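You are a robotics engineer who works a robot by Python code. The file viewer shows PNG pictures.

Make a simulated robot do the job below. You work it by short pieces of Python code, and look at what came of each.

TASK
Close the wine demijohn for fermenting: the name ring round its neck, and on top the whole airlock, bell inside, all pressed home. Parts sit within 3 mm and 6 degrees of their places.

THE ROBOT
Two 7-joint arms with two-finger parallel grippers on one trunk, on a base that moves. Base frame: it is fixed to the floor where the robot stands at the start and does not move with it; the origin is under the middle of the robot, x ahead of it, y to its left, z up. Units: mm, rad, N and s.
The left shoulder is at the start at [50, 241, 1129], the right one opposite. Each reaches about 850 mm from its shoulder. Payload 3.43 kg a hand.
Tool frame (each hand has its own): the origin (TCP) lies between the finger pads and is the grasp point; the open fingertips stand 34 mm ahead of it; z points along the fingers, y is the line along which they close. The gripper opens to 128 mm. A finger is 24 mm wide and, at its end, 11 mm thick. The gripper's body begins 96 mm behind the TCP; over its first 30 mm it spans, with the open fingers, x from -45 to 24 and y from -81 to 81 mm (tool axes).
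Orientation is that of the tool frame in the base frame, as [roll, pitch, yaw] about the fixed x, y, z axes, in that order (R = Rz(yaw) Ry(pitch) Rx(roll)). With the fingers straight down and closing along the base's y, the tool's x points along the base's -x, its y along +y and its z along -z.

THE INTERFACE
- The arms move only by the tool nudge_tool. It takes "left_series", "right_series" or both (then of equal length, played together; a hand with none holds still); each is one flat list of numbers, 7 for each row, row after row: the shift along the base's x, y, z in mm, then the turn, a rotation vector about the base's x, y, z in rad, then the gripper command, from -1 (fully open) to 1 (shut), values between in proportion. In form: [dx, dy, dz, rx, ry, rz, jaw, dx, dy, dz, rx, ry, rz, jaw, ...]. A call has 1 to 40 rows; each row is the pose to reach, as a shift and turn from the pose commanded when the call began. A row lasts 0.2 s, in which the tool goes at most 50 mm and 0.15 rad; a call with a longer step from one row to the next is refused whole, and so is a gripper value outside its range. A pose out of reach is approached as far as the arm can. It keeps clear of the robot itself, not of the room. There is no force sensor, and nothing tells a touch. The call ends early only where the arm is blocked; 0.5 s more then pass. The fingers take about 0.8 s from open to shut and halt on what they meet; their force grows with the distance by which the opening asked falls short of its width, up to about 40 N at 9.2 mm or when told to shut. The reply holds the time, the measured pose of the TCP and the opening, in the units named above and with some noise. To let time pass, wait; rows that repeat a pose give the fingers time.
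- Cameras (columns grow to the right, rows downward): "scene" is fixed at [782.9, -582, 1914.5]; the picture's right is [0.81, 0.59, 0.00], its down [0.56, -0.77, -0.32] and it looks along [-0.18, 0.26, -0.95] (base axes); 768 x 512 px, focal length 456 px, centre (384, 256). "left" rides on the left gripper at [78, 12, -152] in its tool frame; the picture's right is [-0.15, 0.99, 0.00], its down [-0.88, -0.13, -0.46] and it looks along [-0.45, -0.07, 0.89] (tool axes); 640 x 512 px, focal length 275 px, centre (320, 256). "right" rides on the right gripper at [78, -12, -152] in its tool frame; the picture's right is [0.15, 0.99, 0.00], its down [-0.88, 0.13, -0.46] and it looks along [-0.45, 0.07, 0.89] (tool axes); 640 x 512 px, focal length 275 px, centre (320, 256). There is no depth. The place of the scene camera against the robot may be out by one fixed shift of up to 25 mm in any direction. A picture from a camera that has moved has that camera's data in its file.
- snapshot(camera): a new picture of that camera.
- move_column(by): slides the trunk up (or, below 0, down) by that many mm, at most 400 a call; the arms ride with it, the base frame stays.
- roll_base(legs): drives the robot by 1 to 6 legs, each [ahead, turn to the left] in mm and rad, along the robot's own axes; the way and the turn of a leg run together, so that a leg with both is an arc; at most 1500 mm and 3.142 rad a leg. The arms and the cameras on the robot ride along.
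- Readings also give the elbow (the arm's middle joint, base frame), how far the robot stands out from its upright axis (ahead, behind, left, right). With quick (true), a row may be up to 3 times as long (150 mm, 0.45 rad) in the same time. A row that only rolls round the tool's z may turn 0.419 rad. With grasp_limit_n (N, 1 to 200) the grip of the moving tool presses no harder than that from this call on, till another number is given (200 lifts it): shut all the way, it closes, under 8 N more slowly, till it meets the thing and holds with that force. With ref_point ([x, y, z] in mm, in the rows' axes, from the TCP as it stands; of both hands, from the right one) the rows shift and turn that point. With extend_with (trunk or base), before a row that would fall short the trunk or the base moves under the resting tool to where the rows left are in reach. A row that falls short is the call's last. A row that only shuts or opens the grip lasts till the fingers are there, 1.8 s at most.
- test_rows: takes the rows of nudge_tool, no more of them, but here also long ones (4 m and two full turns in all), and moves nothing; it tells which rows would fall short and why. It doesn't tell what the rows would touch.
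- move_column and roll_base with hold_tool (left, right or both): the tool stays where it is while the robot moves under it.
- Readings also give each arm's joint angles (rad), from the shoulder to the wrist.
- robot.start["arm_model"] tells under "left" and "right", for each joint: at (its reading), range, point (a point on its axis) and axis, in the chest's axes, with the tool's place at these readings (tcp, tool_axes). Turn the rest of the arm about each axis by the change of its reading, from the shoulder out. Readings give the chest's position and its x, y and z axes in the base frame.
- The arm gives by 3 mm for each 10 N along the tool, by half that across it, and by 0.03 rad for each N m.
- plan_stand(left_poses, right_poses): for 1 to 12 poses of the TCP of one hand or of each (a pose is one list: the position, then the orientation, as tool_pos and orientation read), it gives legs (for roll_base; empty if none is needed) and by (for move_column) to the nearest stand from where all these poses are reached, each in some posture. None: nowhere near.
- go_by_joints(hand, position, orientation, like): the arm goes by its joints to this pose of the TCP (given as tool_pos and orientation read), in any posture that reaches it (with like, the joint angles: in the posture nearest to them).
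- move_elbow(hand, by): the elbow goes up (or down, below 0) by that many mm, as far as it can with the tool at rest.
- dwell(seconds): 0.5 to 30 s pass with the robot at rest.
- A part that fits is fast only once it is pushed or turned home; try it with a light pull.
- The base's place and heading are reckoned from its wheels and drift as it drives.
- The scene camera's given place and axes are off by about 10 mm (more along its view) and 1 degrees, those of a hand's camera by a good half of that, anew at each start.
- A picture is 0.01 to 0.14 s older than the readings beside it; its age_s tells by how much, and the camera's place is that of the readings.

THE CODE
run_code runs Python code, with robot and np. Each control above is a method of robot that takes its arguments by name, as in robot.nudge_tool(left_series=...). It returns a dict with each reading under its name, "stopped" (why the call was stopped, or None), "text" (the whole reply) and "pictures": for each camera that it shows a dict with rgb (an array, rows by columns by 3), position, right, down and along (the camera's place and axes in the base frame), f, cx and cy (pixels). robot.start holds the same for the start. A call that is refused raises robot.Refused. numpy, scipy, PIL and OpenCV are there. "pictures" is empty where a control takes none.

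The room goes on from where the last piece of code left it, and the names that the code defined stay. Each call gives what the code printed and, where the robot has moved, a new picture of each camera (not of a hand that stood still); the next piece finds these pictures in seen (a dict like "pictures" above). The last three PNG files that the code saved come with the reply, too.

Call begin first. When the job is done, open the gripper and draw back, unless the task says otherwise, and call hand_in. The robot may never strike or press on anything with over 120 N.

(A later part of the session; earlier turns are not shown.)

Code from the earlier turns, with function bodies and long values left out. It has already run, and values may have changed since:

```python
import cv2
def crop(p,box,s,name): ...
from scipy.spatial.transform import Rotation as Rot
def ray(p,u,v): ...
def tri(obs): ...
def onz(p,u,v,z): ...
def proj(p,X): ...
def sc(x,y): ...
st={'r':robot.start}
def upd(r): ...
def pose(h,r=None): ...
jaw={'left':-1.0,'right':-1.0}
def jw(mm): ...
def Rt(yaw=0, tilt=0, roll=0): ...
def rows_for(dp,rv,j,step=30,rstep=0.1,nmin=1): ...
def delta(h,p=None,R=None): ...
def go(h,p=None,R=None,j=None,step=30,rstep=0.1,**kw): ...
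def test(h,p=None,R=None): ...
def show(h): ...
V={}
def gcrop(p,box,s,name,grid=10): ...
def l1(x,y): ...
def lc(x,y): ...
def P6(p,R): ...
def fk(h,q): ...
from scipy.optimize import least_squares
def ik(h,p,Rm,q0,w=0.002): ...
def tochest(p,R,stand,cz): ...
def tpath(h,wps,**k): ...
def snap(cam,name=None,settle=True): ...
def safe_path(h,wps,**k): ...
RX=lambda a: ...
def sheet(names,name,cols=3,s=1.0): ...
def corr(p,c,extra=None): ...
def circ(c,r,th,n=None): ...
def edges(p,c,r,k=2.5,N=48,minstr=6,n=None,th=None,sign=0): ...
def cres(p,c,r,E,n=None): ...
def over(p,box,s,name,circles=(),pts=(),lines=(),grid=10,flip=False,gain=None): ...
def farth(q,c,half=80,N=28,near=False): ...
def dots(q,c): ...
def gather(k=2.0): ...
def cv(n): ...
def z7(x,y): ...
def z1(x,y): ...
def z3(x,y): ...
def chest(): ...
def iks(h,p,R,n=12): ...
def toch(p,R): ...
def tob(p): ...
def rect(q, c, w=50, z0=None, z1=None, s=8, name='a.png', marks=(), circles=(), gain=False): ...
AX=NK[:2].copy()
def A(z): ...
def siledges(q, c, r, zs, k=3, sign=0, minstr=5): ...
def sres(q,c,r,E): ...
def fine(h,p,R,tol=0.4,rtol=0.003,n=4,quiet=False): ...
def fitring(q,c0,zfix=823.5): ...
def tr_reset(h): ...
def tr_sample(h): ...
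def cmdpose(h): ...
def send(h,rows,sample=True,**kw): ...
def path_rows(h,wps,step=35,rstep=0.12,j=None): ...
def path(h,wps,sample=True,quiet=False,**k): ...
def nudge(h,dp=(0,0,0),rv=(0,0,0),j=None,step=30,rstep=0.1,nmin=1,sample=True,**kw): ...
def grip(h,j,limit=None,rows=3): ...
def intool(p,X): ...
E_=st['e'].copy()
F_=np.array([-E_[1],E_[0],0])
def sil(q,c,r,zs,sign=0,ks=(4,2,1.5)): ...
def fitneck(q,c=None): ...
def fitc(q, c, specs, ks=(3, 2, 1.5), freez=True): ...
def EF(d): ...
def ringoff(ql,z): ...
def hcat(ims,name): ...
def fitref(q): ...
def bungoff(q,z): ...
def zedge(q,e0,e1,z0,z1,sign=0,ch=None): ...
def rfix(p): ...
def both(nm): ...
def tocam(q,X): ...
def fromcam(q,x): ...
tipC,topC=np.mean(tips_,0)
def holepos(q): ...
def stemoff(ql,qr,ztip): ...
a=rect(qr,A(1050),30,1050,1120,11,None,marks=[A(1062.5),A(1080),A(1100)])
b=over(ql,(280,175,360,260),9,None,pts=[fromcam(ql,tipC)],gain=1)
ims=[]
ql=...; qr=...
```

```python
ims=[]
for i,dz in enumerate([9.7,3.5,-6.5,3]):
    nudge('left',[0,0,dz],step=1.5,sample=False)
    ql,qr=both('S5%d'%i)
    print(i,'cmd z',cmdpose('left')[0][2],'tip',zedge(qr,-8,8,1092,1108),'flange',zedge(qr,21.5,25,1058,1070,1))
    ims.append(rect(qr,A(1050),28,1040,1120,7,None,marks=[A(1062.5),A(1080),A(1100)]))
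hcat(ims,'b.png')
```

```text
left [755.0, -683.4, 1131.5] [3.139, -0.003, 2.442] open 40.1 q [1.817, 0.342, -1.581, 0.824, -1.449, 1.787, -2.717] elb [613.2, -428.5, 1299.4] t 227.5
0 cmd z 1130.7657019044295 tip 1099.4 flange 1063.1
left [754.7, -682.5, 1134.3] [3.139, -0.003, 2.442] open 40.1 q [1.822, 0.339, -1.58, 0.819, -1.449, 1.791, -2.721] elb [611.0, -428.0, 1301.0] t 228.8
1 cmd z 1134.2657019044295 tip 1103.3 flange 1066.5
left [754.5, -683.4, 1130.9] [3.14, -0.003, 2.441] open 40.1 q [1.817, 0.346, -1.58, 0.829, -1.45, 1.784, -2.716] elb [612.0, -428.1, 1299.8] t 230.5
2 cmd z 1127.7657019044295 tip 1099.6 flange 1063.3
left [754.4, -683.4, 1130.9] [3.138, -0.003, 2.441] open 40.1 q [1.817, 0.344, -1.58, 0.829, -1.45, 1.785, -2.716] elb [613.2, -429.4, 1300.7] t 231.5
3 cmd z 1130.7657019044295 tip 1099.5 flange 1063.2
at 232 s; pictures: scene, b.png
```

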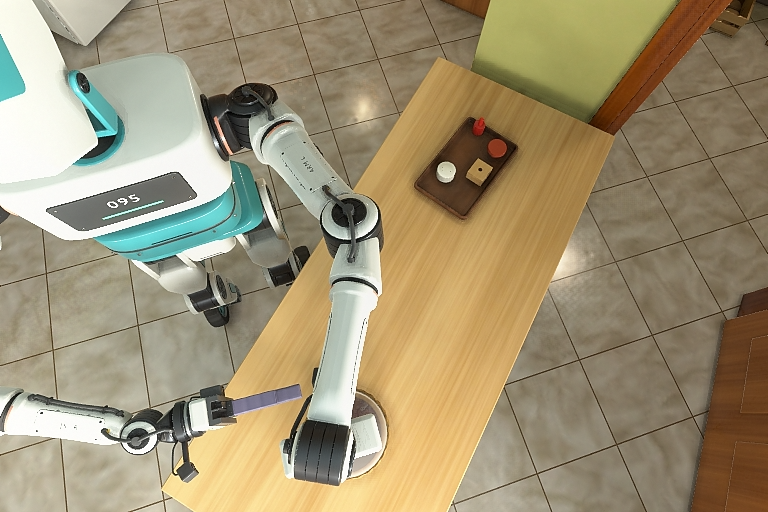

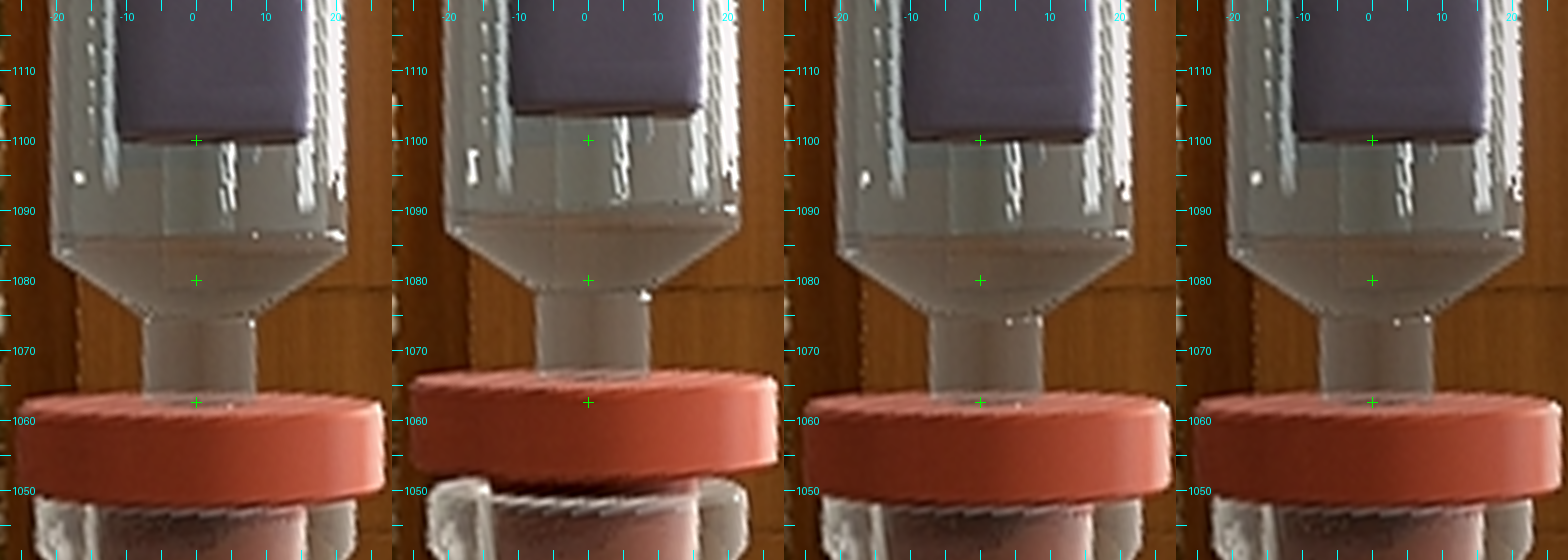

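```python
ims=[]
for i,dz in enumerate([-10,9.4,2.4,-11,8.3]):
    nudge('left',[0,0,dz],step=1.5,sample=False)
    ql,qr=both('S6%d'%i)
    print(i,'cmd z',cmdpose('left')[0][2],'tip',zedge(qr,-8,8,1092,1108),'flange',zedge(qr,21.5,25,1058,1070,1))
    ims.append(rect(qr,A(1050),28,1030,1120,6,None,marks=[A(1062.5),A(1080),A(1100)]))
hcat(ims,'b.png')
```

```text
left [754.2, -683.1, 1130.9] [3.141, 0.002, 2.443] open 40.1 q [1.815, 0.347, -1.578, 0.831, -1.452, 1.78, -2.716] elb [610.4, -425.2, 1301.9] t 233.7
0 cmd z 1120.7657019044295 tip 1098.9 flange 1062.9
left [754.3, -683.4, 1130.9] [3.14, -0.001, 2.444] open 40.1 q [1.817, 0.346, -1.578, 0.829, -1.452, 1.785, -2.714] elb [611.7, -430.4, 1301.1] t 235.9
1 cmd z 1130.1657019044296 tip 1099.3 flange 1063.0
left [754.7, -684.2, 1131.7] [3.14, -0.003, 2.444] open 40.1 q [1.819, 0.342, -1.578, 0.826, -1.45, 1.789, -2.716] elb [611.0, -429.3, 1299.8] t 237.0
2 cmd z 1132.5657019044297 tip 1100.9 flange 1064.4
left [754.2, -683.5, 1130.7] [3.14, 0.001, 2.444] open 40.1 q [1.813, 0.342, -1.576, 0.824, -1.454, 1.784, -2.717] elb [612.0, -430.5, 1300.4] t 239.3
3 cmd z 1121.5657019044297 tip 1098.9 flange 1062.8
left [754.3, -683.6, 1130.7] [3.141, -0.001, 2.444] open 40.1 q [1.815, 0.346, -1.576, 0.829, -1.452, 1.785, -2.714] elb [610.8, -431.3, 1300.6] t 241.1
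4 cmd z 1129.8657019044297 tip 1099.4 flange 1063.0
at 241 s; pictures: scene, b.png
```

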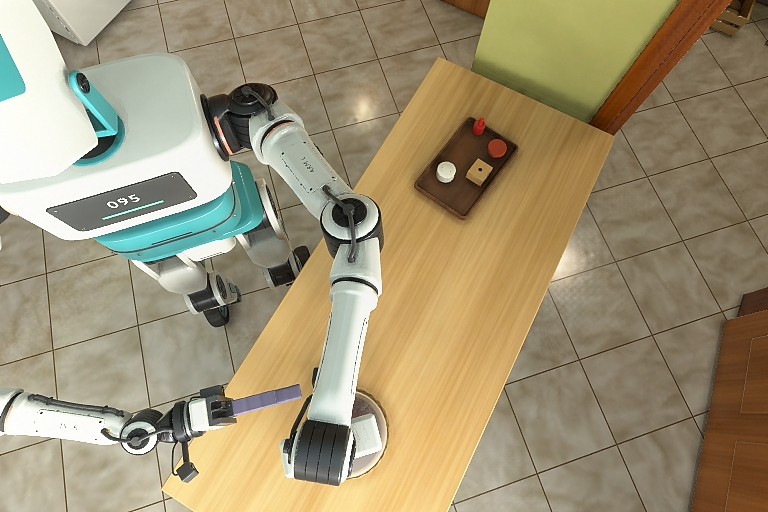

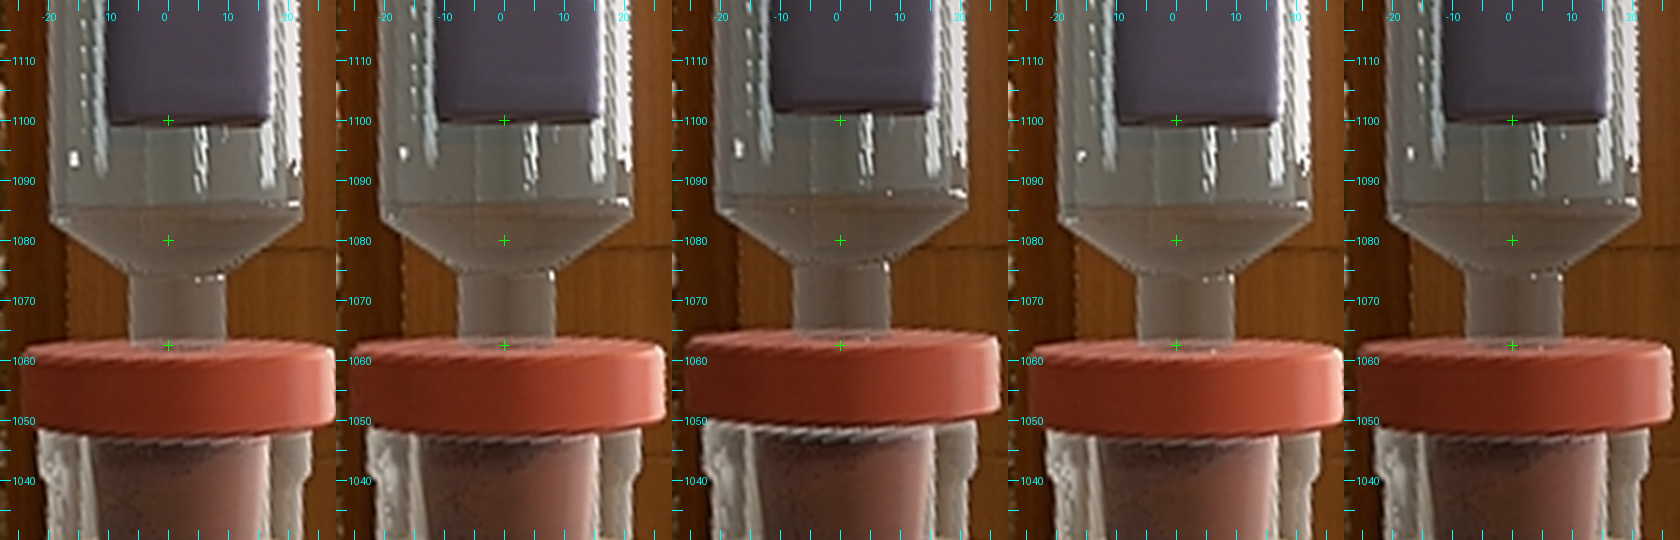

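```python
def patch(q,e0,e1,z0,z1,s=5):
    c=np.array(AX);d=c-q['position'][:2];d/=np.linalg.norm(d);e=np.array([d[1],-d[0],0])
    a=np.arange(e0,e1,1/s);z=np.arange(z1,z0,-1/s);X=np.r_[c,0]+a[None,:,None]*e+z[:,None,None]*np.array([0,0,1.])
    uv=proj(q,X).astype(np.float32);return cv2.remap(q['rgb'],uv[...,0],uv[...,1],cv2.INTER_CUBIC).astype(np.float32)
def shift(qref,q,roi,m=6,s=5):
    e0,e1,z0,z1=roi;T=patch(qref,e0,e1,z0,z1,s);I=patch(q,e0-m,e1+m,z0-m,z1+m,s)
    T=cv2.GaussianBlur(T,(0,0),2);I=cv2.GaussianBlur(I,(0,0),2)
    R_=cv2.matchTemplate(I,T,cv2.TM_CCOEFF_NORMED);j,i=np.unravel_index(np.argmax(R_),R_.shape)
    def sub(a,b,c): return 0.5*(a-c)/(a-2*b+c)
    di=sub(*R_[j,i-1:i+2]) if 0<i<R_.shape[1]-1 else 0;dj=sub(*R_[j-1:j+2,i]) if 0<j<R_.shape[0]-1 else 0
    return np.array([(i+di)/s-m,-((j+dj)/s-m)])
QREF=rfix(V['RS64'])
ROI={'ring':(-33,33,998,1022),'bung':(-29,29,1053,1066),'body':(-24,24,1070,1090),'finger':(-14,18,1096,1106)}
def rel(q,qref=None,keys=('bung','body','finger')):
    qref=QREF if qref is None else qref
    r0=shift(qref,q,ROI['ring']);return ' ring %s '%r0+' '.join('%s %s'%(k,shift(qref,q,ROI[k])-r0) for k in keys)
for n in ['S40','S41','S42','S43','S50','S51','S52','S53','S60','S61','S62','S63','S64']: print(n,rel(rfix(V['R'+n])))
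for n in ['Q31','Q32','Q33','Q40','Q41','Q42','Q43','Q50','Q51','Q52','Q6']: print(n,rel(rfix(V['R'+n]),rfix(V['RQ52']),('bung',)))
```

```text
S40  ring [0.14 0.27] bung [-0.51  0.1 ] body [-0.48  0.1 ] finger [-0.47  0.11]
S41  ring [0.31 0.23] bung [-0.48  0.09] body [-0.46  0.1 ] finger [-0.5   0.08]
S42  ring [0.6  0.02] bung [-0.54 -0.05] body [-0.57 -0.07] finger [-0.61 -0.09]
S43  ring [ 0.99 -0.31] bung [-0.59  0.01] body [-0.75  0.03] finger [-0.76 -0.14]
S50  ring [-0.03  0.  ] bung [0.19 0.05] body [0.22 0.03] finger [0.25 0.04]
S51  ring [0.01 0.26] bung [0.36 3.35] body [0.39 3.28] finger [0.41 3.63]
S52  ring [0.33 0.24] bung [ 0.18 -0.  ] body [ 0.17 -0.04] finger [ 0.19 -0.04]
S53  ring [0.15 0.1 ] bung [0.2  0.05] body [0.16 0.03] finger [0.19 0.06]
S60  ring [ 1.12 -0.36] bung [ 0.11 -0.02] body [ 0.   -0.06] finger [ 0.05 -0.1 ]
S61  ring [ 0.03 -0.04] bung [0.1  0.01] body [0.08 0.03] finger [ 0.1  -0.02]
S62  ring [0.01 0.17] bung [-0.05  1.25] body [-0.01  1.22] finger [-0.02  1.37]
S63  ring [ 1.21 -0.41] bung [ 0.04 -0.01] body [ 0.   -0.02] finger [ 0.08 -0.12]
S64  ring [-0.  0.] bung [ 0. -0.] body [ 0.01 -0.01] finger [ 0.01 -0.  ]
Q31  ring [-0.17  0.35] bung [0.24 2.22]
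Q32  ring [-0.1   0.32] bung [ 0.3 -0.1]
Q33  ring [0.35 0.18] bung [ 0.06 -0.  ]
Q40  ring [ 0.79 -0.36] bung [ 0.1  -0.04]
Q41  ring [ 1.24 -0.56] bung [ 0.14 -0.08]
Q42  ring [-0.02 -0.15] bung [ 0.01 -0.01]
Q43  ring [-0.15  0.18] bung [-0.02 -0.01]
Q50  ring [-0.42  0.41] bung [-0.04  0.07]
Q51  ring [0.5  0.05] bung [ 0.04 -0.01]
Q52  ring [-0.  0.] bung [ 0. -0.]
Q6  ring [-0.11  0.34] bung [-0.04 -0.24]
at 241 s; pictures: none, as the robot has not moved
```

```python
ROI['bungL']=(-29,-12,1046,1066);ROI['bungR']=(21,30,1046,1066);ROI['plug']=(-14,14,1024,1043);ROI['lip']=(-25,-17,1034,1047)
q6=rfix(V['RQ6'])
for n in ['Q32','Q41','Q50','Q52','Q6','S0','S2','S30','S32','S40','S41','S42','S43','S50','S51','S52','S53','S60','S61','S62','S63','S64']: print(n,rel(rfix(V['R'+n]),q6,('bungL','bungR','lip')))
```

```text
Q32  ring [ 0.01 -0.01] bungL [-0.04 -0.02] bungR [ 0.27 -0.07] lip [-0.01 -0.02]
Q41  ring [ 1.36 -0.93] bungL [-0.02  0.08] bungR [ 0.02 -0.06] lip [0.04 0.17]
Q50  ring [-0.3   0.05] bungL [-0.08  0.18] bungR [0.05 0.08] lip [-0.12  0.08]
Q52  ring [ 0.11 -0.34] bungL [-0.08  0.13] bungR [ 0.05 -0.02] lip [ 0.02 -0.09]
Q6  ring [-0.  0.] bungL [ 0.01 -0.01] bungR [ 0.01 -0.  ] lip [-0.   -0.01]
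S0  ring [-0.   -0.02] bungL [-0.    0.01] bungR [ 0.01 -0.  ] lip [-0.01  0.01]
S2  ring [-0.02  0.03] bungL [ 0.02 -0.03] bungR [ 0. -0.] lip [ 0.01 -0.03]
S30  ring [-0.02  0.02] bungL [ 0.02 -0.02] bungR [-0.   -0.01] lip [ 0.01 -0.02]
S32  ring [-0.05  0.02] bungL [-0.01 -0.01] bungR [ 0.02 -0.01] lip [ 0.   -0.05]
S40  ring [ 0.09 -0.04] bungL [-0.   -0.02] bungR [ 0.01 -0.07] lip [ 0.04 -0.22]
S41  ring [ 0.25 -0.08] bungL [ 0.04 -0.03] bungR [ 0.04 -0.07] lip [ 0.07 -0.14]
S42  ring [ 0.59 -0.35] bungL [ 0.03 -0.17] bungR [-0.04 -0.14] lip [0.03 0.12]
S43  ring [ 0.94 -0.63] bungL [ 0.03 -0.16] bungR [-0.06 -0.05] lip [0.07 0.02]
S50  ring [-0.06 -0.34] bungL [0.17 0.  ] bungR [ 0.63 -0.13] lip [0.04 0.02]
S51  ring [-0.03 -0.06] bungL [0.87 3.15] bungR [0.85 3.23] lip [0.02 0.01]
S52  ring [ 0.27 -0.07] bungL [ 0.19 -0.11] bungR [ 0.63 -0.17] lip [ 0.07 -0.11]
S53  ring [ 0.11 -0.23] bungL [ 0.15 -0.04] bungR [ 0.64 -0.08] lip [ 0.04 -0.08]
S60  ring [ 1.08 -0.67] bungL [ 0.21 -0.17] bungR [ 0.56 -0.08] lip [0.12 0.01]
S61  ring [ 0.   -0.39] bungL [ 0.16 -0.09] bungR [ 0.54 -0.1 ] lip [0.02 0.04]
S62  ring [-0.03 -0.15] bungL [0.26 1.15] bungR [0.41 1.09] lip [ 0.01 -0.04]
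S63  ring [ 1.18 -0.75] bungL [ 0.15 -0.09] bungR [ 0.48 -0.15] lip [0.05 0.16]
S64  ring [-0.03 -0.34] bungL [ 0.13 -0.09] bungR [ 0.46 -0.16] lip [0.01 0.04]
at 241 s; pictures: none, as the robot has not moved
```

```python
def rel6(q): return rel(q,q6,('bungL','bungR'))
def shiftbig(qref,q,roi,dz):
    e0,e1,z0,z1=roi;s=5;m=4;T=patch(qref,e0,e1,z0,z1,s);I=patch(q,e0-m,e1+m,z0-m+dz,z1+m+dz,s)
    R_=cv2.matchTemplate(cv2.GaussianBlur(I,(0,0),2),cv2.GaussianBlur(T,(0,0),2),cv2.TM_CCOEFF_NORMED);j,i=np.unravel_index(np.argmax(R_),R_.shape)
    return np.array([i/s-m,-(j/s-m)+dz])
nudge('left',[0,0,14],step=2,sample=False)
ql,qr=both('S7');stemoff(ql,qr,0)
print(shift(q6,qr,ROI['ring']),shiftbig(q6,qr,(-10,28,1052,1061),14))
rect(qr,A(1050),40,1015,1160,7,'b.png',marks=[A(1062.5),A(1080),A(1100),A(1140)])
```

```text
left [755.1, -683.8, 1145.5] [3.14, -0.003, 2.444] open 40.1 q [1.836, 0.33, -1.573, 0.799, -1.449, 1.81, -2.728] elb [609.9, -430.2, 1308.7] t 243.5
left tip [ 0.17 -0.19] top [ 0.47 -0.79]
[-0.06 -0.01] [ 0.2 14.2]
at 243 s; pictures: scene, left, b.png
```

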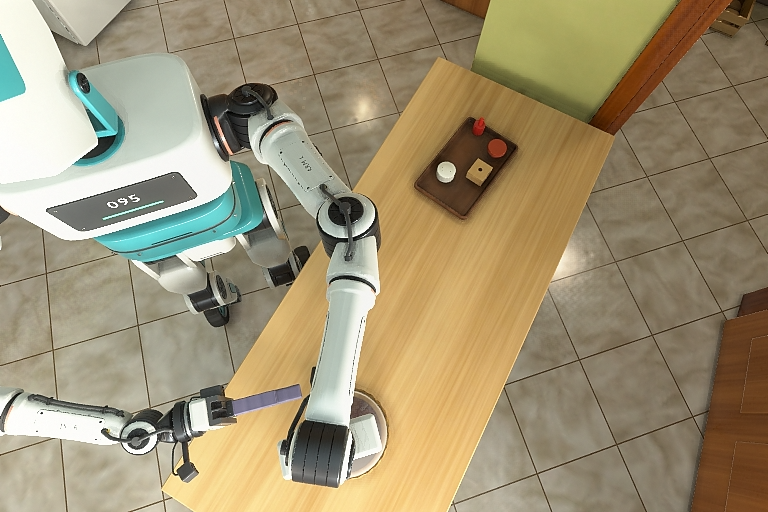

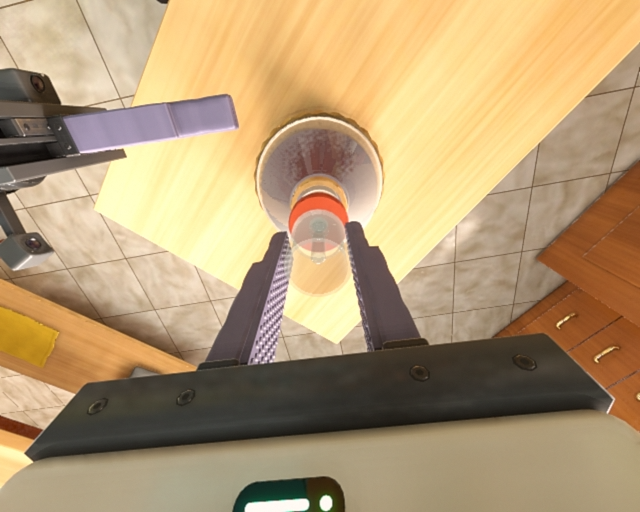

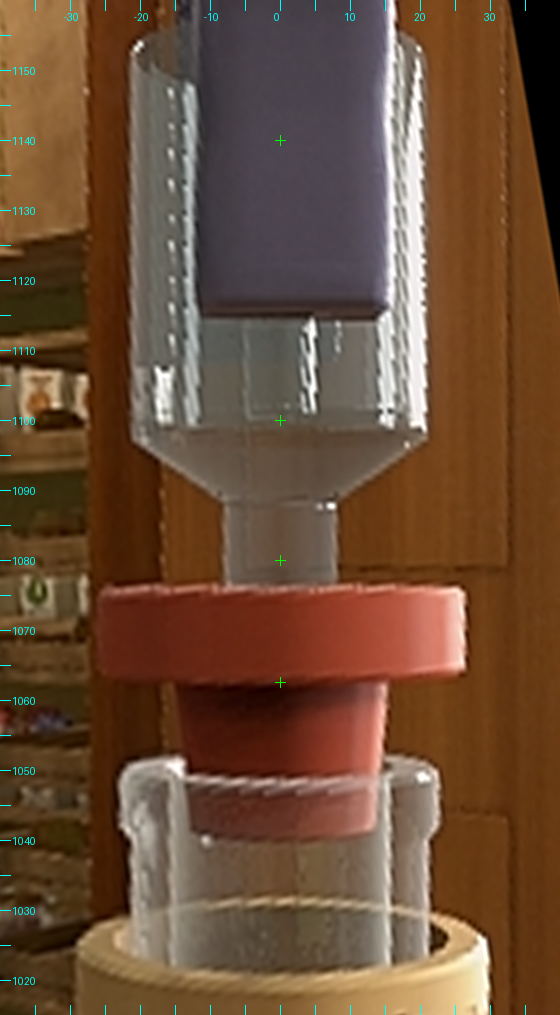

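```python
for i,(dz,de) in enumerate([(-12,-0.2),(-2,0),(-3,0),(-3,0),(3,0),(3,0),(1.2,0),(1.0,0)]):
    nudge('left',de*E_+[0,0,dz],step=1.5,sample=False)
    snap('right','RS8%d'%i);qr=rfix(V['RS8%d'%i])
    print(i,'cmd z %.1f'%cmdpose('left')[0][2],st['r']['left_tool_pos'],rel6(qr))
```

```text
0 cmd z 1131.9 [755.3, -683.6, 1132.8]  ring [-0.02  0.01] bungL [0.42 1.4 ] bungR [0.7  1.28]
1 cmd z 1129.9 [755.6, -682.8, 1131.0]  ring [ 0.13 -0.06] bungL [ 0.15 -0.05] bungR [ 0.59 -0.11]
2 cmd z 1126.9 [755.5, -682.7, 1131.0]  ring [ 0.37 -0.2 ] bungL [ 0.18 -0.08] bungR [ 0.57 -0.12]
3 cmd z 1123.9 [755.3, -682.7, 1131.0]  ring [ 0.65 -0.42] bungL [ 0.22 -0.12] bungR [ 0.53 -0.11]
4 cmd z 1126.9 [755.4, -682.7, 1131.0]  ring [ 0.36 -0.53] bungL [ 0.17 -0.05] bungR [ 0.56 -0.05]
5 cmd z 1129.9 [755.5, -682.8, 1131.0]  ring [ 0.05 -0.26] bungL [ 0.17 -0.03] bungR [ 0.55 -0.09]
6 cmd z 1131.1 [755.5, -682.8, 1131.0]  ring [ 0.05 -0.15] bungL [ 0.17 -0.05] bungR [ 0.53 -0.12]
7 cmd z 1132.1 [754.6, -681.9, 1131.9]  ring [-0.06 -0.11] bungL [0.15 0.67] bungR [0.46 0.58]
at 253 s; pictures: scene, left
```

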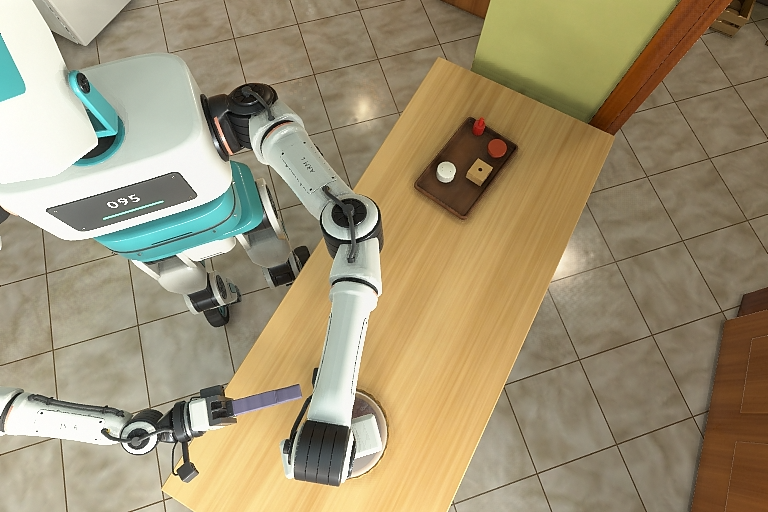

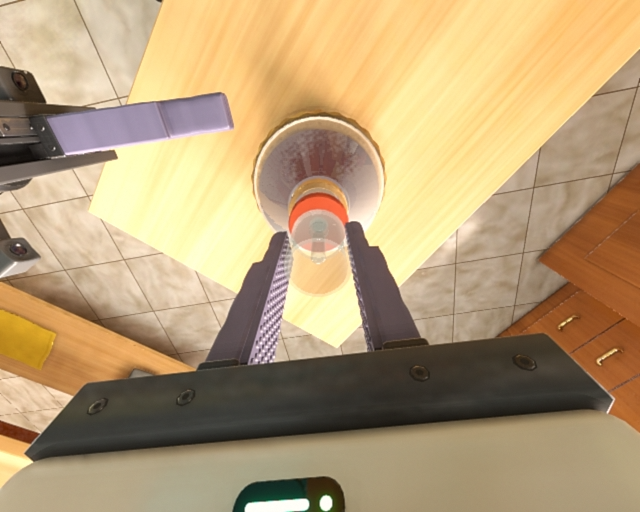

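```python
grip('left',1.0,limit=200)
for i,(dz,de) in enumerate([(-9,-0.3),(-3,0),(-3.5,0),(7,0),(6.5,0),(1.2,0),(1.2,0)]):
    nudge('left',de*E_+[0,0,dz],step=1.5,sample=False)
    snap('right','RS9%d'%i);qr=rfix(V['RS9%d'%i])
    print(i,'cmd z %.1f'%cmdpose('left')[0][2],st['r']['left_tool_pos'],rel6(qr),'finger',shift(QREF,qr,ROI['finger'])-shift(QREF,qr,ROI['body']))
```

```text
left [754.7, -681.9, 1131.8] [3.138, -0.004, 2.442] open 40.5 q [1.815, 0.344, -1.574, 0.826, -1.456, 1.789, -2.717] elb [610.6, -426.9, 1299.9] t 253.5
0 cmd z 1123.1 [754.6, -683.0, 1130.3]  ring [ 0.8  -0.43] bungL [ 0.2  -0.14] bungR [ 0.54 -0.02] finger [ 0.03 -0.08]
1 cmd z 1120.1 [754.4, -682.9, 1130.4]  ring [ 0.93 -0.7 ] bungL [ 0.21 -0.13] bungR [ 0.51 -0.06] finger [ 0.03 -0.2 ]
2 cmd z 1116.6 [754.2, -682.9, 1130.4]  ring [ 1.38 -1.05] bungL [ 0.18 -0.17] bungR [ 0.44 -0.04] finger [ 0.02 -0.16]
3 cmd z 1123.6 [754.4, -683.0, 1130.3]  ring [ 0.62 -0.98] bungL [ 0.13 -0.1 ] bungR [ 0.39 -0.1 ] finger [-0.01 -0.05]
4 cmd z 1130.1 [754.3, -683.4, 1130.4]  ring [ 0.03 -0.47] bungL [0.08 0.02] bungR [ 0.36 -0.04] finger [-0.05 -0.05]
5 cmd z 1131.3 [754.7, -682.9, 1131.8]  ring [-0.03 -0.19] bungL [ 0.02 -0.04] bungR [ 0.21 -0.17] finger [-0.01  0.03]
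6 cmd z 1132.5 [754.0, -682.8, 1131.6]  ring [-0.08 -0.06] bungL [0.26 1.54] bungR [0.28 1.45] finger [0.06 0.16]
at 263 s; pictures: scene
```

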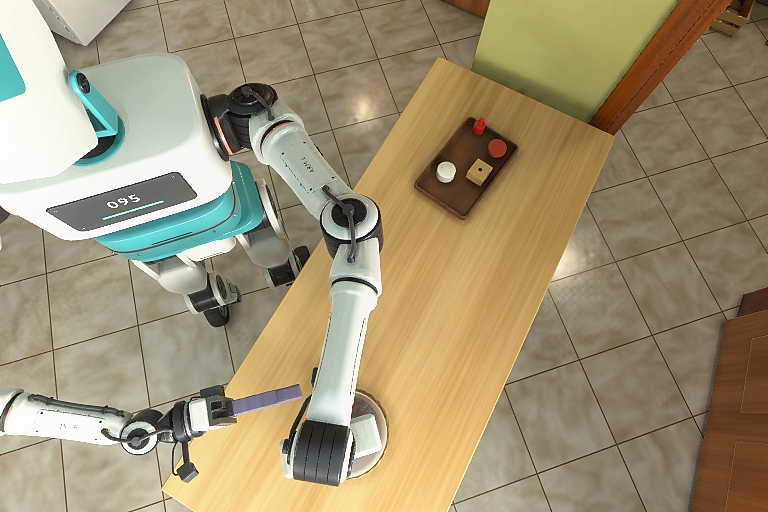

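```python
nudge('left',[0,0,-3.5],step=1.5,sample=False)
grip('left',jw(66))
snap('right','RU0');print(rel6(rfix(V['RU0'])))
z=cmdpose('left')[0][2]
nudge('left',[0,0,1081.5-z],step=6)
ql,qr=both('U1');print(rel6(qr))
n=fitref(ql);p0,R0=pose('left');print('hand axis rel. jar',EF(fromcam(ql,topC)[:2]-n),EF(fromcam(ql,tipC)[:2]-n))
rect(qr,A(1050),40,1015,1160,6,'b.png',marks=[A(1062.5),A(1080),A(1100),A(1140)])
```

```text
left [753.6, -682.6, 1128.0] [3.139, -0.001, 2.442] open 66.4 q [1.81, 0.351, -1.571, 0.841, -1.457, 1.784, -2.71] elb [612.0, -426.4, 1301.0] t 265.2
 ring [-0.07 -0.07] bungL [ 0.01 -0.12] bungR [ 0.32 -0.2 ]
left [756.0, -681.4, 1079.4] [3.139, -0.001, 2.442] open 66.4 q [1.733, 0.391, -1.585, 0.922, -1.48, 1.702, -2.677] elb [619.9, -416.7, 1274.5] t 268.2
 ring [-0.04 -0.05] bungL [-0.02 -0.07] bungR [ 0.29 -0.19]
hand axis rel. jar [0.27 1.21] [0.24 1.76]
at 268 s; pictures: scene, left, b.png
```

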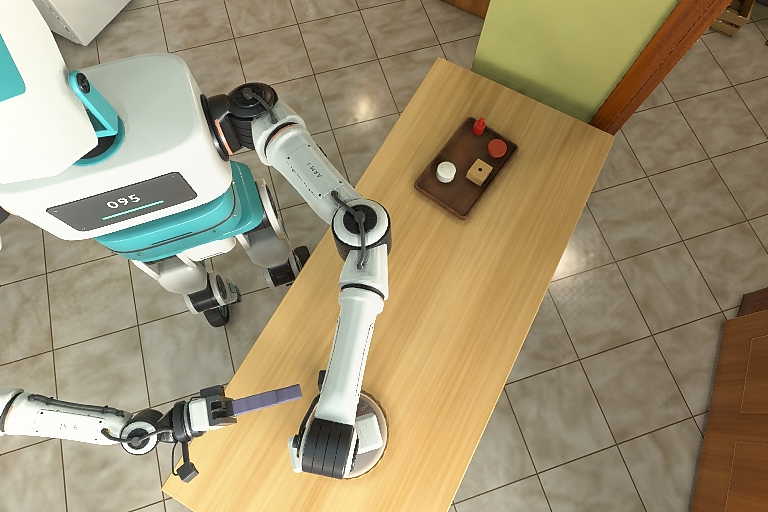

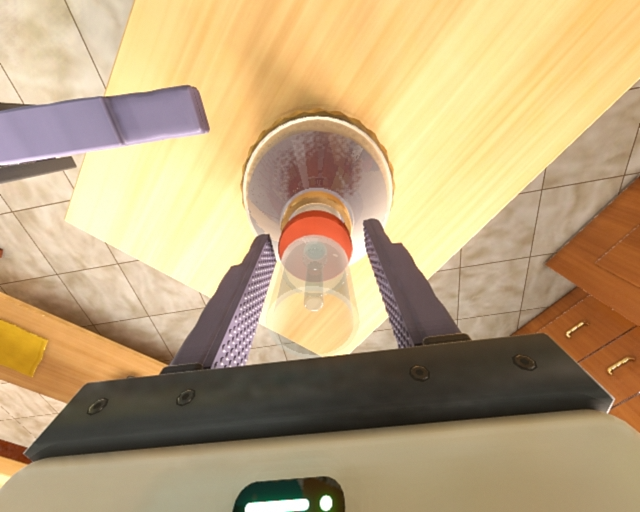

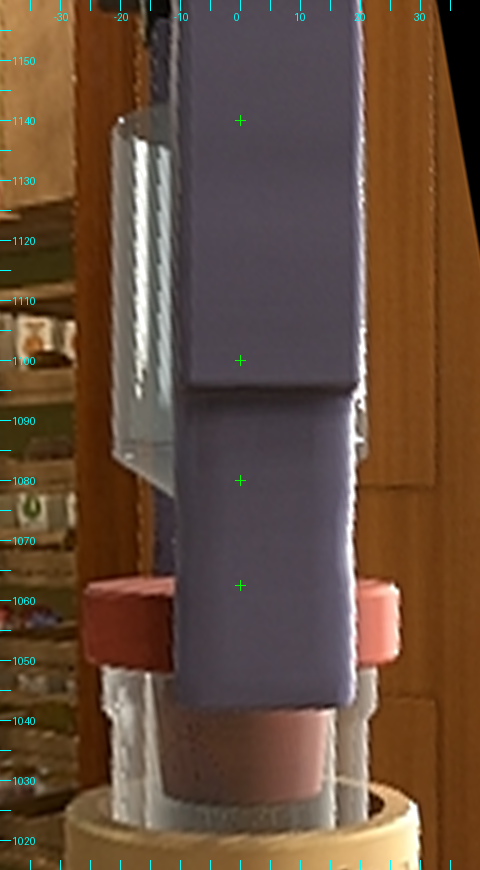

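```python
nudge('left',-1.1*F_+[0,0,0.5],nmin=2)
ql,qr=both('U2');n=fitref(ql);print('hand axis rel. jar',EF(fromcam(ql,topC)[:2]-n),EF(fromcam(ql,tipC)[:2]-n))
grip('left',1.0,limit=35)
snap('right','RU3');print(rel6(rfix(V['RU3'])))
for i,(dz,de) in enumerate([(-3,0),(-3,0),(-3,0),(4.5,0),(4.5,0),(1.2,0),(1.2,0)]):
    nudge('left',de*E_+[0,0,dz],step=1.5,sample=False)
    snap('right','RU4%d'%i);qr=rfix(V['RU4%d'%i])
    print(i,'cmd z %.1f'%cmdpose('left')[0][2],st['r']['left_tool_pos'],rel6(qr))
```

```text
left [753.5, -683.7, 1081.4] [3.139, -0.001, 2.442] open 66.4 q [1.733, 0.391, -1.585, 0.927, -1.48, 1.702, -2.67] elb [620.5, -417.8, 1276.4] t 269.2
hand axis rel. jar [-0.2  -1.42] [-0.23 -0.73]
left [753.7, -683.5, 1081.3] [3.139, -0.001, 2.442] open 50.3 q [1.733, 0.391, -1.585, 0.927, -1.48, 1.702, -2.67] elb [620.8, -417.2, 1273.6] t 270.8
 ring [-0.03 -0.02] bungL [-0.07 -0.07] bungR [ 0.31 -0.18]
0 cmd z 1078.7 [753.7, -683.4, 1081.3]  ring [ 0.17 -0.09] bungL [-0.03 -0.08] bungR [ 0.32 -0.2 ]
1 cmd z 1075.7 [753.8, -681.8, 1080.7]  ring [ 0.54 -0.33] bungL [-0.13  0.12] bungR [0.02 0.02]
2 cmd z 1072.7 [753.8, -681.8, 1080.7]  ring [ 1.1  -0.78] bungL [-0.06  0.08] bungR [ 0.07 -0.04]
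3 cmd z 1077.2 [753.8, -681.8, 1080.7]  ring [ 0.21 -0.51] bungL [-0.1   0.06] bungR [ 0.02 -0.02]
4 cmd z 1081.7 [753.9, -681.9, 1080.7]  ring [ 0.13 -0.49] bungL [-0.18  0.22] bungR [0.06 0.05]
5 cmd z 1082.9 [753.9, -681.9, 1080.7]  ring [-0.   -0.13] bungL [-0.2   0.12] bungR [ 0.03 -0.  ]
6 cmd z 1084.1 [753.9, -681.9, 1080.7]  ring [-0.4   0.18] bungL [-0.21  0.14] bungR [0.03 0.04]
at 279 s; pictures: scene, left
```

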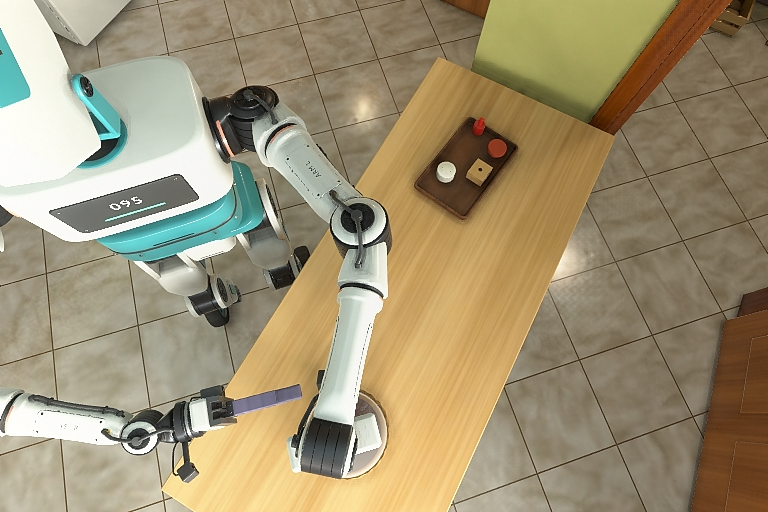

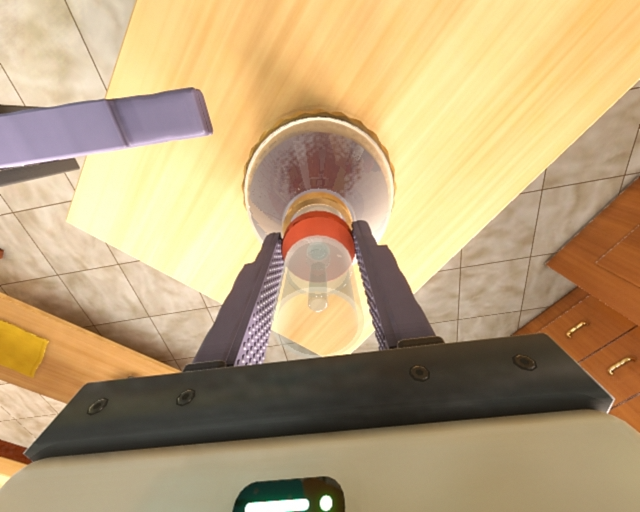

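```python
nudge('left',[0,0,-4],step=1.5,sample=False)
grip('left',jw(72))
nudge('left',[0,0,115],step=10)
ql,qr=both('U5');print(rel6(qr))
rect(qr,A(1050),40,1000,1170,6,'b.png',marks=[A(1062.5),A(1080),A(1100),A(1140)])
over(ql,(260,150,380,290),7,'a.png',[(A(1138),20.85)],gain=1)
```

```text
left [752.8, -683.2, 1079.9] [3.141, -0.002, 2.439] open 72.0 q [1.772, 0.386, -1.651, 0.923, -1.422, 1.682, -2.676] elb [619.3, -417.7, 1279.8] t 281.0
left [754.2, -684.4, 1195.7] [3.14, -0.002, 2.439] open 72.0 q [1.943, 0.232, -1.613, 0.599, -1.401, 1.895, -2.826] elb [589.9, -453.3, 1333.1] t 284.4
 ring [-0.04 -0.03] bungL [0.01 0.  ] bungR [ 0.02 -0.02]
at 284 s; pictures: scene, left, b.png, a.png
```

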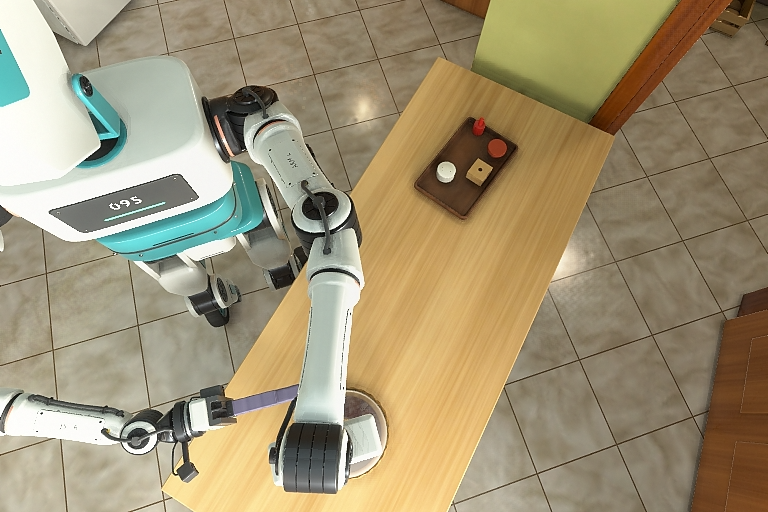

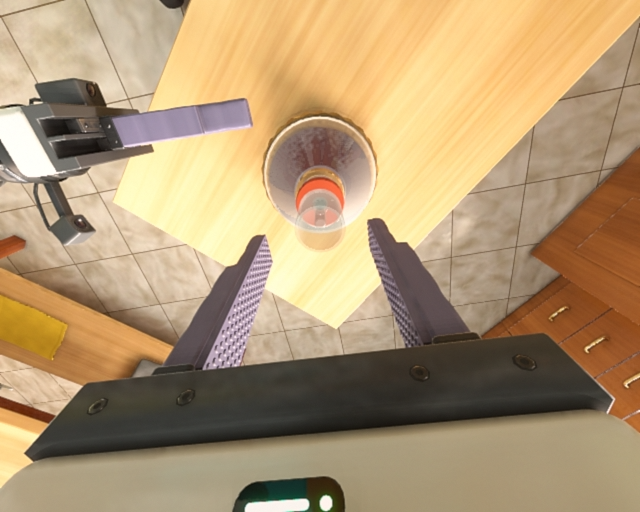

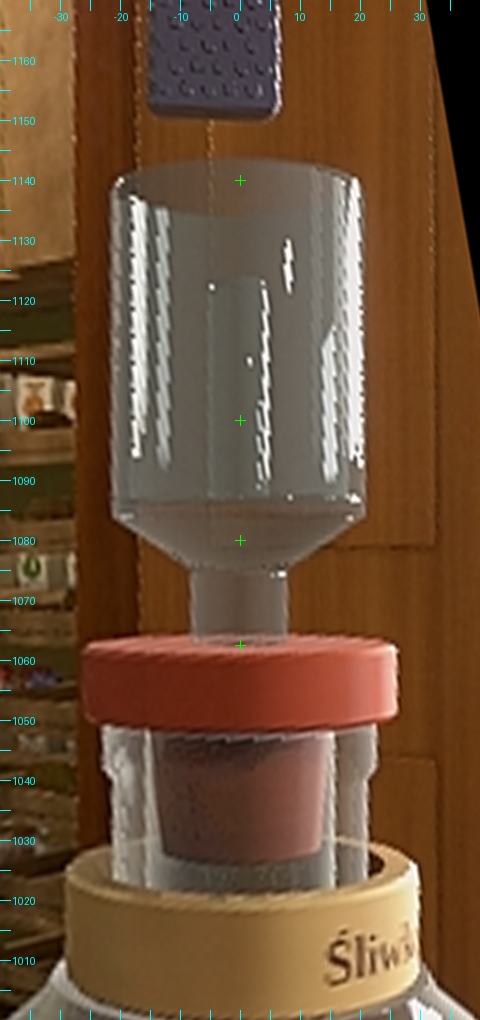

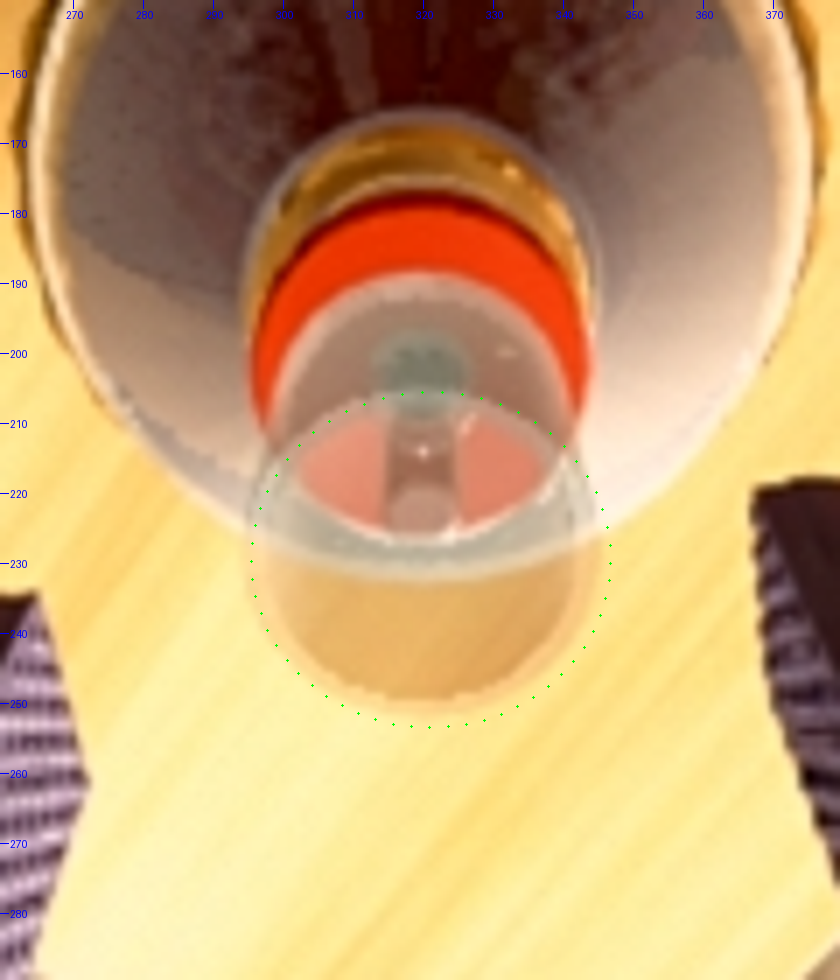

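```python
BELL=np.array([592.5,173.4]);RG=Rt(70,0)
jaw['left']=jw(40)
TO_TRAY2=[([775,-560,1200],Rt(-25,0)),([800,-330,1140],Rt(10,0)),([740,-120,1050],Rt(40,0))]
safe_path('left',TO_TRAY2+[([630,90,1000],Rt(60,0)),([*BELL,980],RG)])
path('left',[([*BELL,920],RG)],step=12)
snap('left','E0');q=cv('E0')
over(q,(270,170,370,270),9,'a.png',[([*BELL,837.3],15),([*BELL,806],15),([*BELL,861.5],5.5)],gain=1)
```

```text
left [590.1, 172.3, 982.5] [3.14, -0.007, -1.923] open 39.6 q [1.662, 2.159, -1.571, 0.901, -1.655, 1.606, -2.55] elb [359.1, -19.5, 1210.2] t 290.4
left [591.7, 174.6, 919.9] [3.141, 0.0, -1.923] open 39.6 q [1.751, 2.152, -1.759, 0.869, -1.623, 1.477, -2.562] elb [362.7, -21.1, 1185.0] t 291.9
at 292 s; pictures: scene, left, a.png
```

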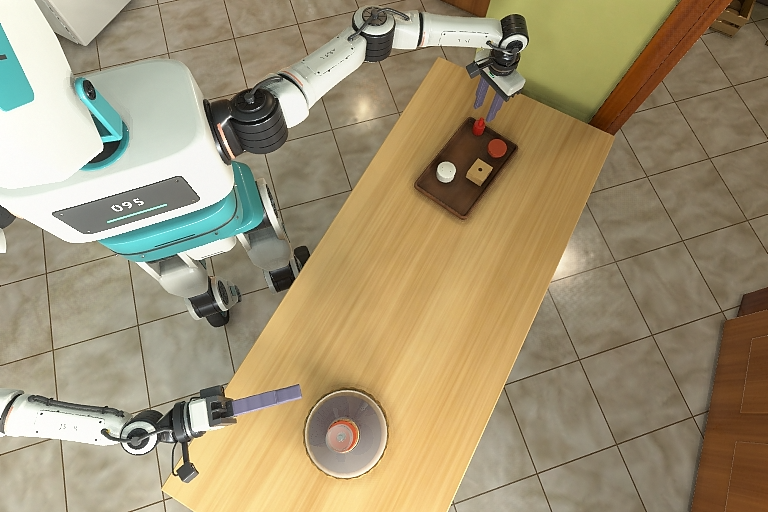

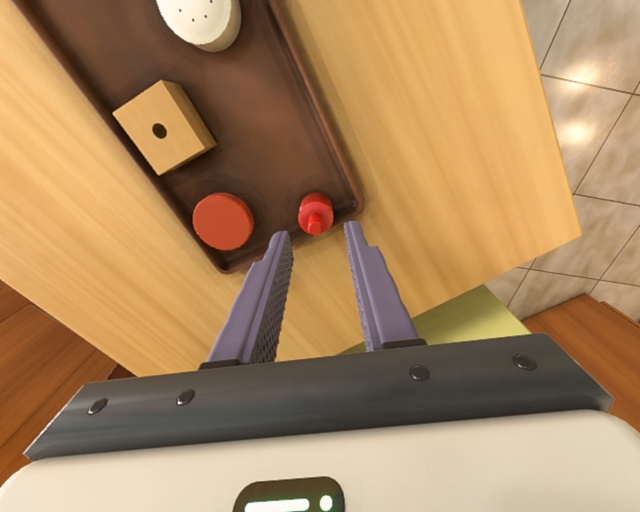

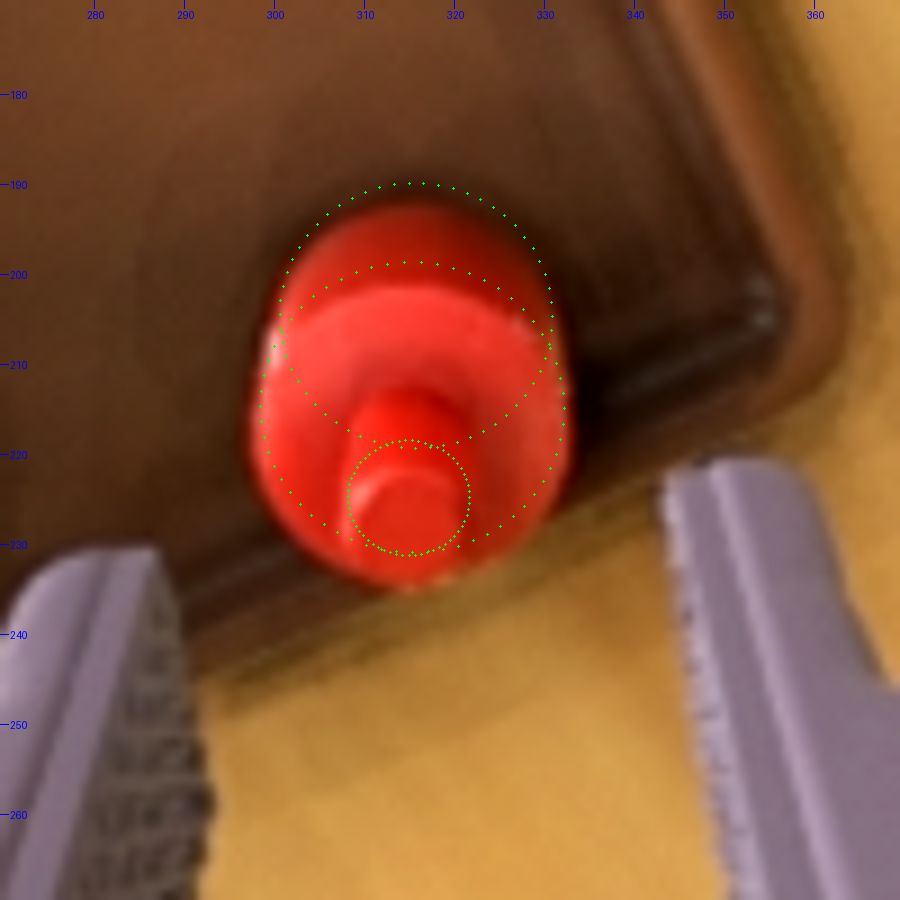

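```python
names=['E0','A0','A1','A2','A5','B0','G0','T1','T2','T3','T4','T5','T6']
y=np.array([593,174.5,15.4,839.,863.,6.0,806])
for k in (3.5,2.5,1.5,1.5):
    G={}
    for n in names:
        q=cv(n)
        G[n,0]=edges(q,[*y[:2],y[6]],y[2],k,th=farth(q,y[:2],70,20,near=True),minstr=4)
        G[n,1]=edges(q,[*y[:2],y[3]],y[2],k,th=farth(q,y[:2],60,20,near=True),minstr=4,sign=-1)
        G[n,2]=edges(q,[*y[:2],y[4]],y[5],k,th=farth(q,y[:2],70,14),minstr=6) if n!='E0' else np.zeros((0,6))
    s=least_squares(lambda y:np.concatenate([np.r_[cres(cv(n),[*y[:2],y[6]],y[2],G[n,0]),cres(cv(n),[*y[:2],y[3]],y[2],G[n,1]),cres(cv(n),[*y[:2],y[4]],y[5],G[n,2])] for n in names]+[[(y[6]-806)*5]]),y,loss='soft_l1',f_scale=.4);y=s.x;print(y,s.fun.std())
ims=[]
for n in ['E0','A2','B0','G0']:
    q=cv(n);u,v=proj(q,[*y[:2],835]);ims.append(over(q,(u-35,v-35,u+35,v+35),6,None,[([*y[:2],y[6]],y[2]),([*y[:2],y[3]],y[2]),([*y[:2],y[4]],y[5])],gain=1))
hcat(ims,'a.png');BL=y
```

```text
[592.91 173.46  14.93 837.21 862.76   5.34 806.53] 0.8590979431238244
[592.92 173.28  14.67 837.16 862.7    5.52 806.28] 0.76139251366377
[592.94 173.16  14.67 837.36 862.8    5.61 806.54] 0.462698032923474
[592.94 173.16  14.68 837.35 862.77   5.62 806.57] 0.465568809975558
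at 292 s; pictures: a.png
```

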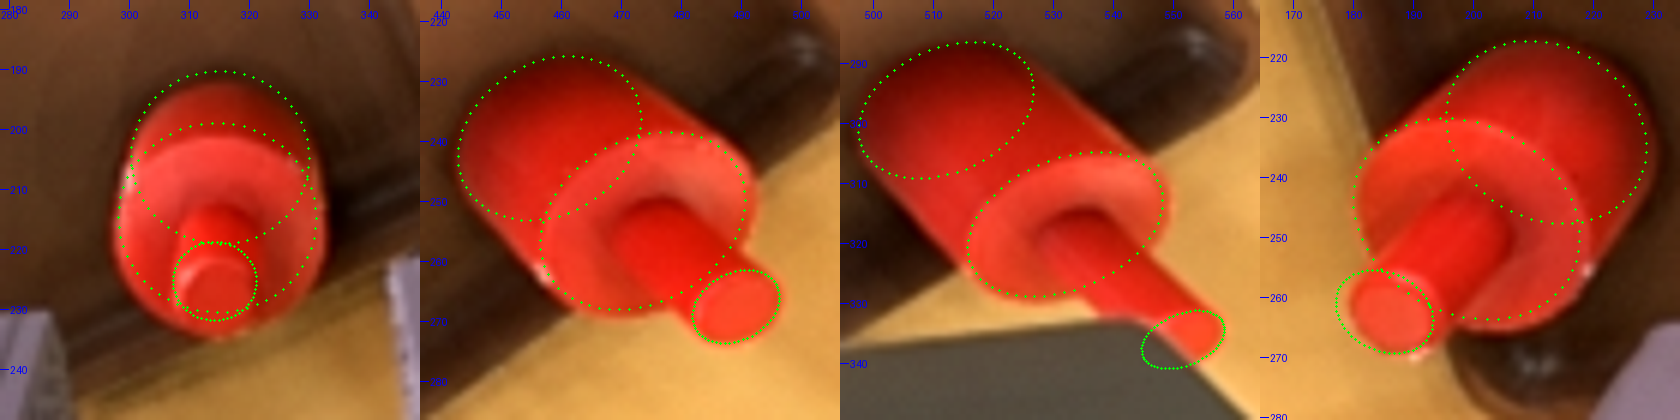

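```python
BELL=np.array([593.2,173.9])
grip('left',jw(28))
path('left',[([*BELL,902],RG)],step=6)
CAMT=np.mean([pose('left',V[n]['reading'])[1].inv().apply(cv(n)['position']-pose('left',V[n]['reading'])[0]) for n in V if n[0] in 'TNGPQBASU' and 'reading' in V[n]],0)
MT=Rot.concatenate([pose('left',V[n]['reading'])[1].inv()*Rot.from_matrix(np.array([cv(n)['right'],cv(n)['down'],cv(n)['along']]).T) for n in V if n[0] in 'TNGPQBASU' and 'reading' in V[n]]).mean()
print(CAMT)
def cam2tool(x): return CAMT+MT.apply(x)
print('body axis in tool',cam2tool(topC),cam2tool(tipC))
lspec=[(0,15.5,'all',0,0),(-31,15.5,'near',70,0)]
def lookbell(nm):
    snap('left',nm);q=cv(nm);c,sd=fitc(q,[*BELL,837.3],lspec,freez=False);show('left');print(c,sd,'in tool',cam2tool(tocam(q,c)))
    return over(q,(280,190,360,270),8,None,[(c,15.5),(c-[0,0,31],15.5),(c+[0,0,24.7],5.7)],gain=1)
a=lookbell('E1');a.save('a.png')
```

```text
left [591.7, 174.4, 920.7] [-3.141, 0.001, -1.923] open 27.6 q [1.749, 2.155, -1.758, 0.876, -1.623, 1.477, -2.56] elb [362.0, -20.8, 1186.4] t 293.7
left [593.3, 174.5, 901.1] [-3.141, 0.001, -1.923] open 27.6 q [1.794, 2.142, -1.829, 0.843, -1.614, 1.438, -2.573] elb [365.3, -21.4, 1179.1] t 294.6
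[  80.77   13.49 -151.33]
body axis in tool [-0.4   0.13 -6.19] [-0.56  0.43 93.81]
left [593.3, 174.5, 901.6] [-3.141, 0.001, -1.923] open 27.6 q [1.792, 2.143, -1.827, 0.845, -1.616, 1.438, -2.571] elb [365.3, -21.4, 1179.1] t 295.1
[594.3  175.37 837.3 ] 0.35704145817353206 in tool [ 1.04 -1.47 64.64]
at 295 s; pictures: scene, left, a.png
```

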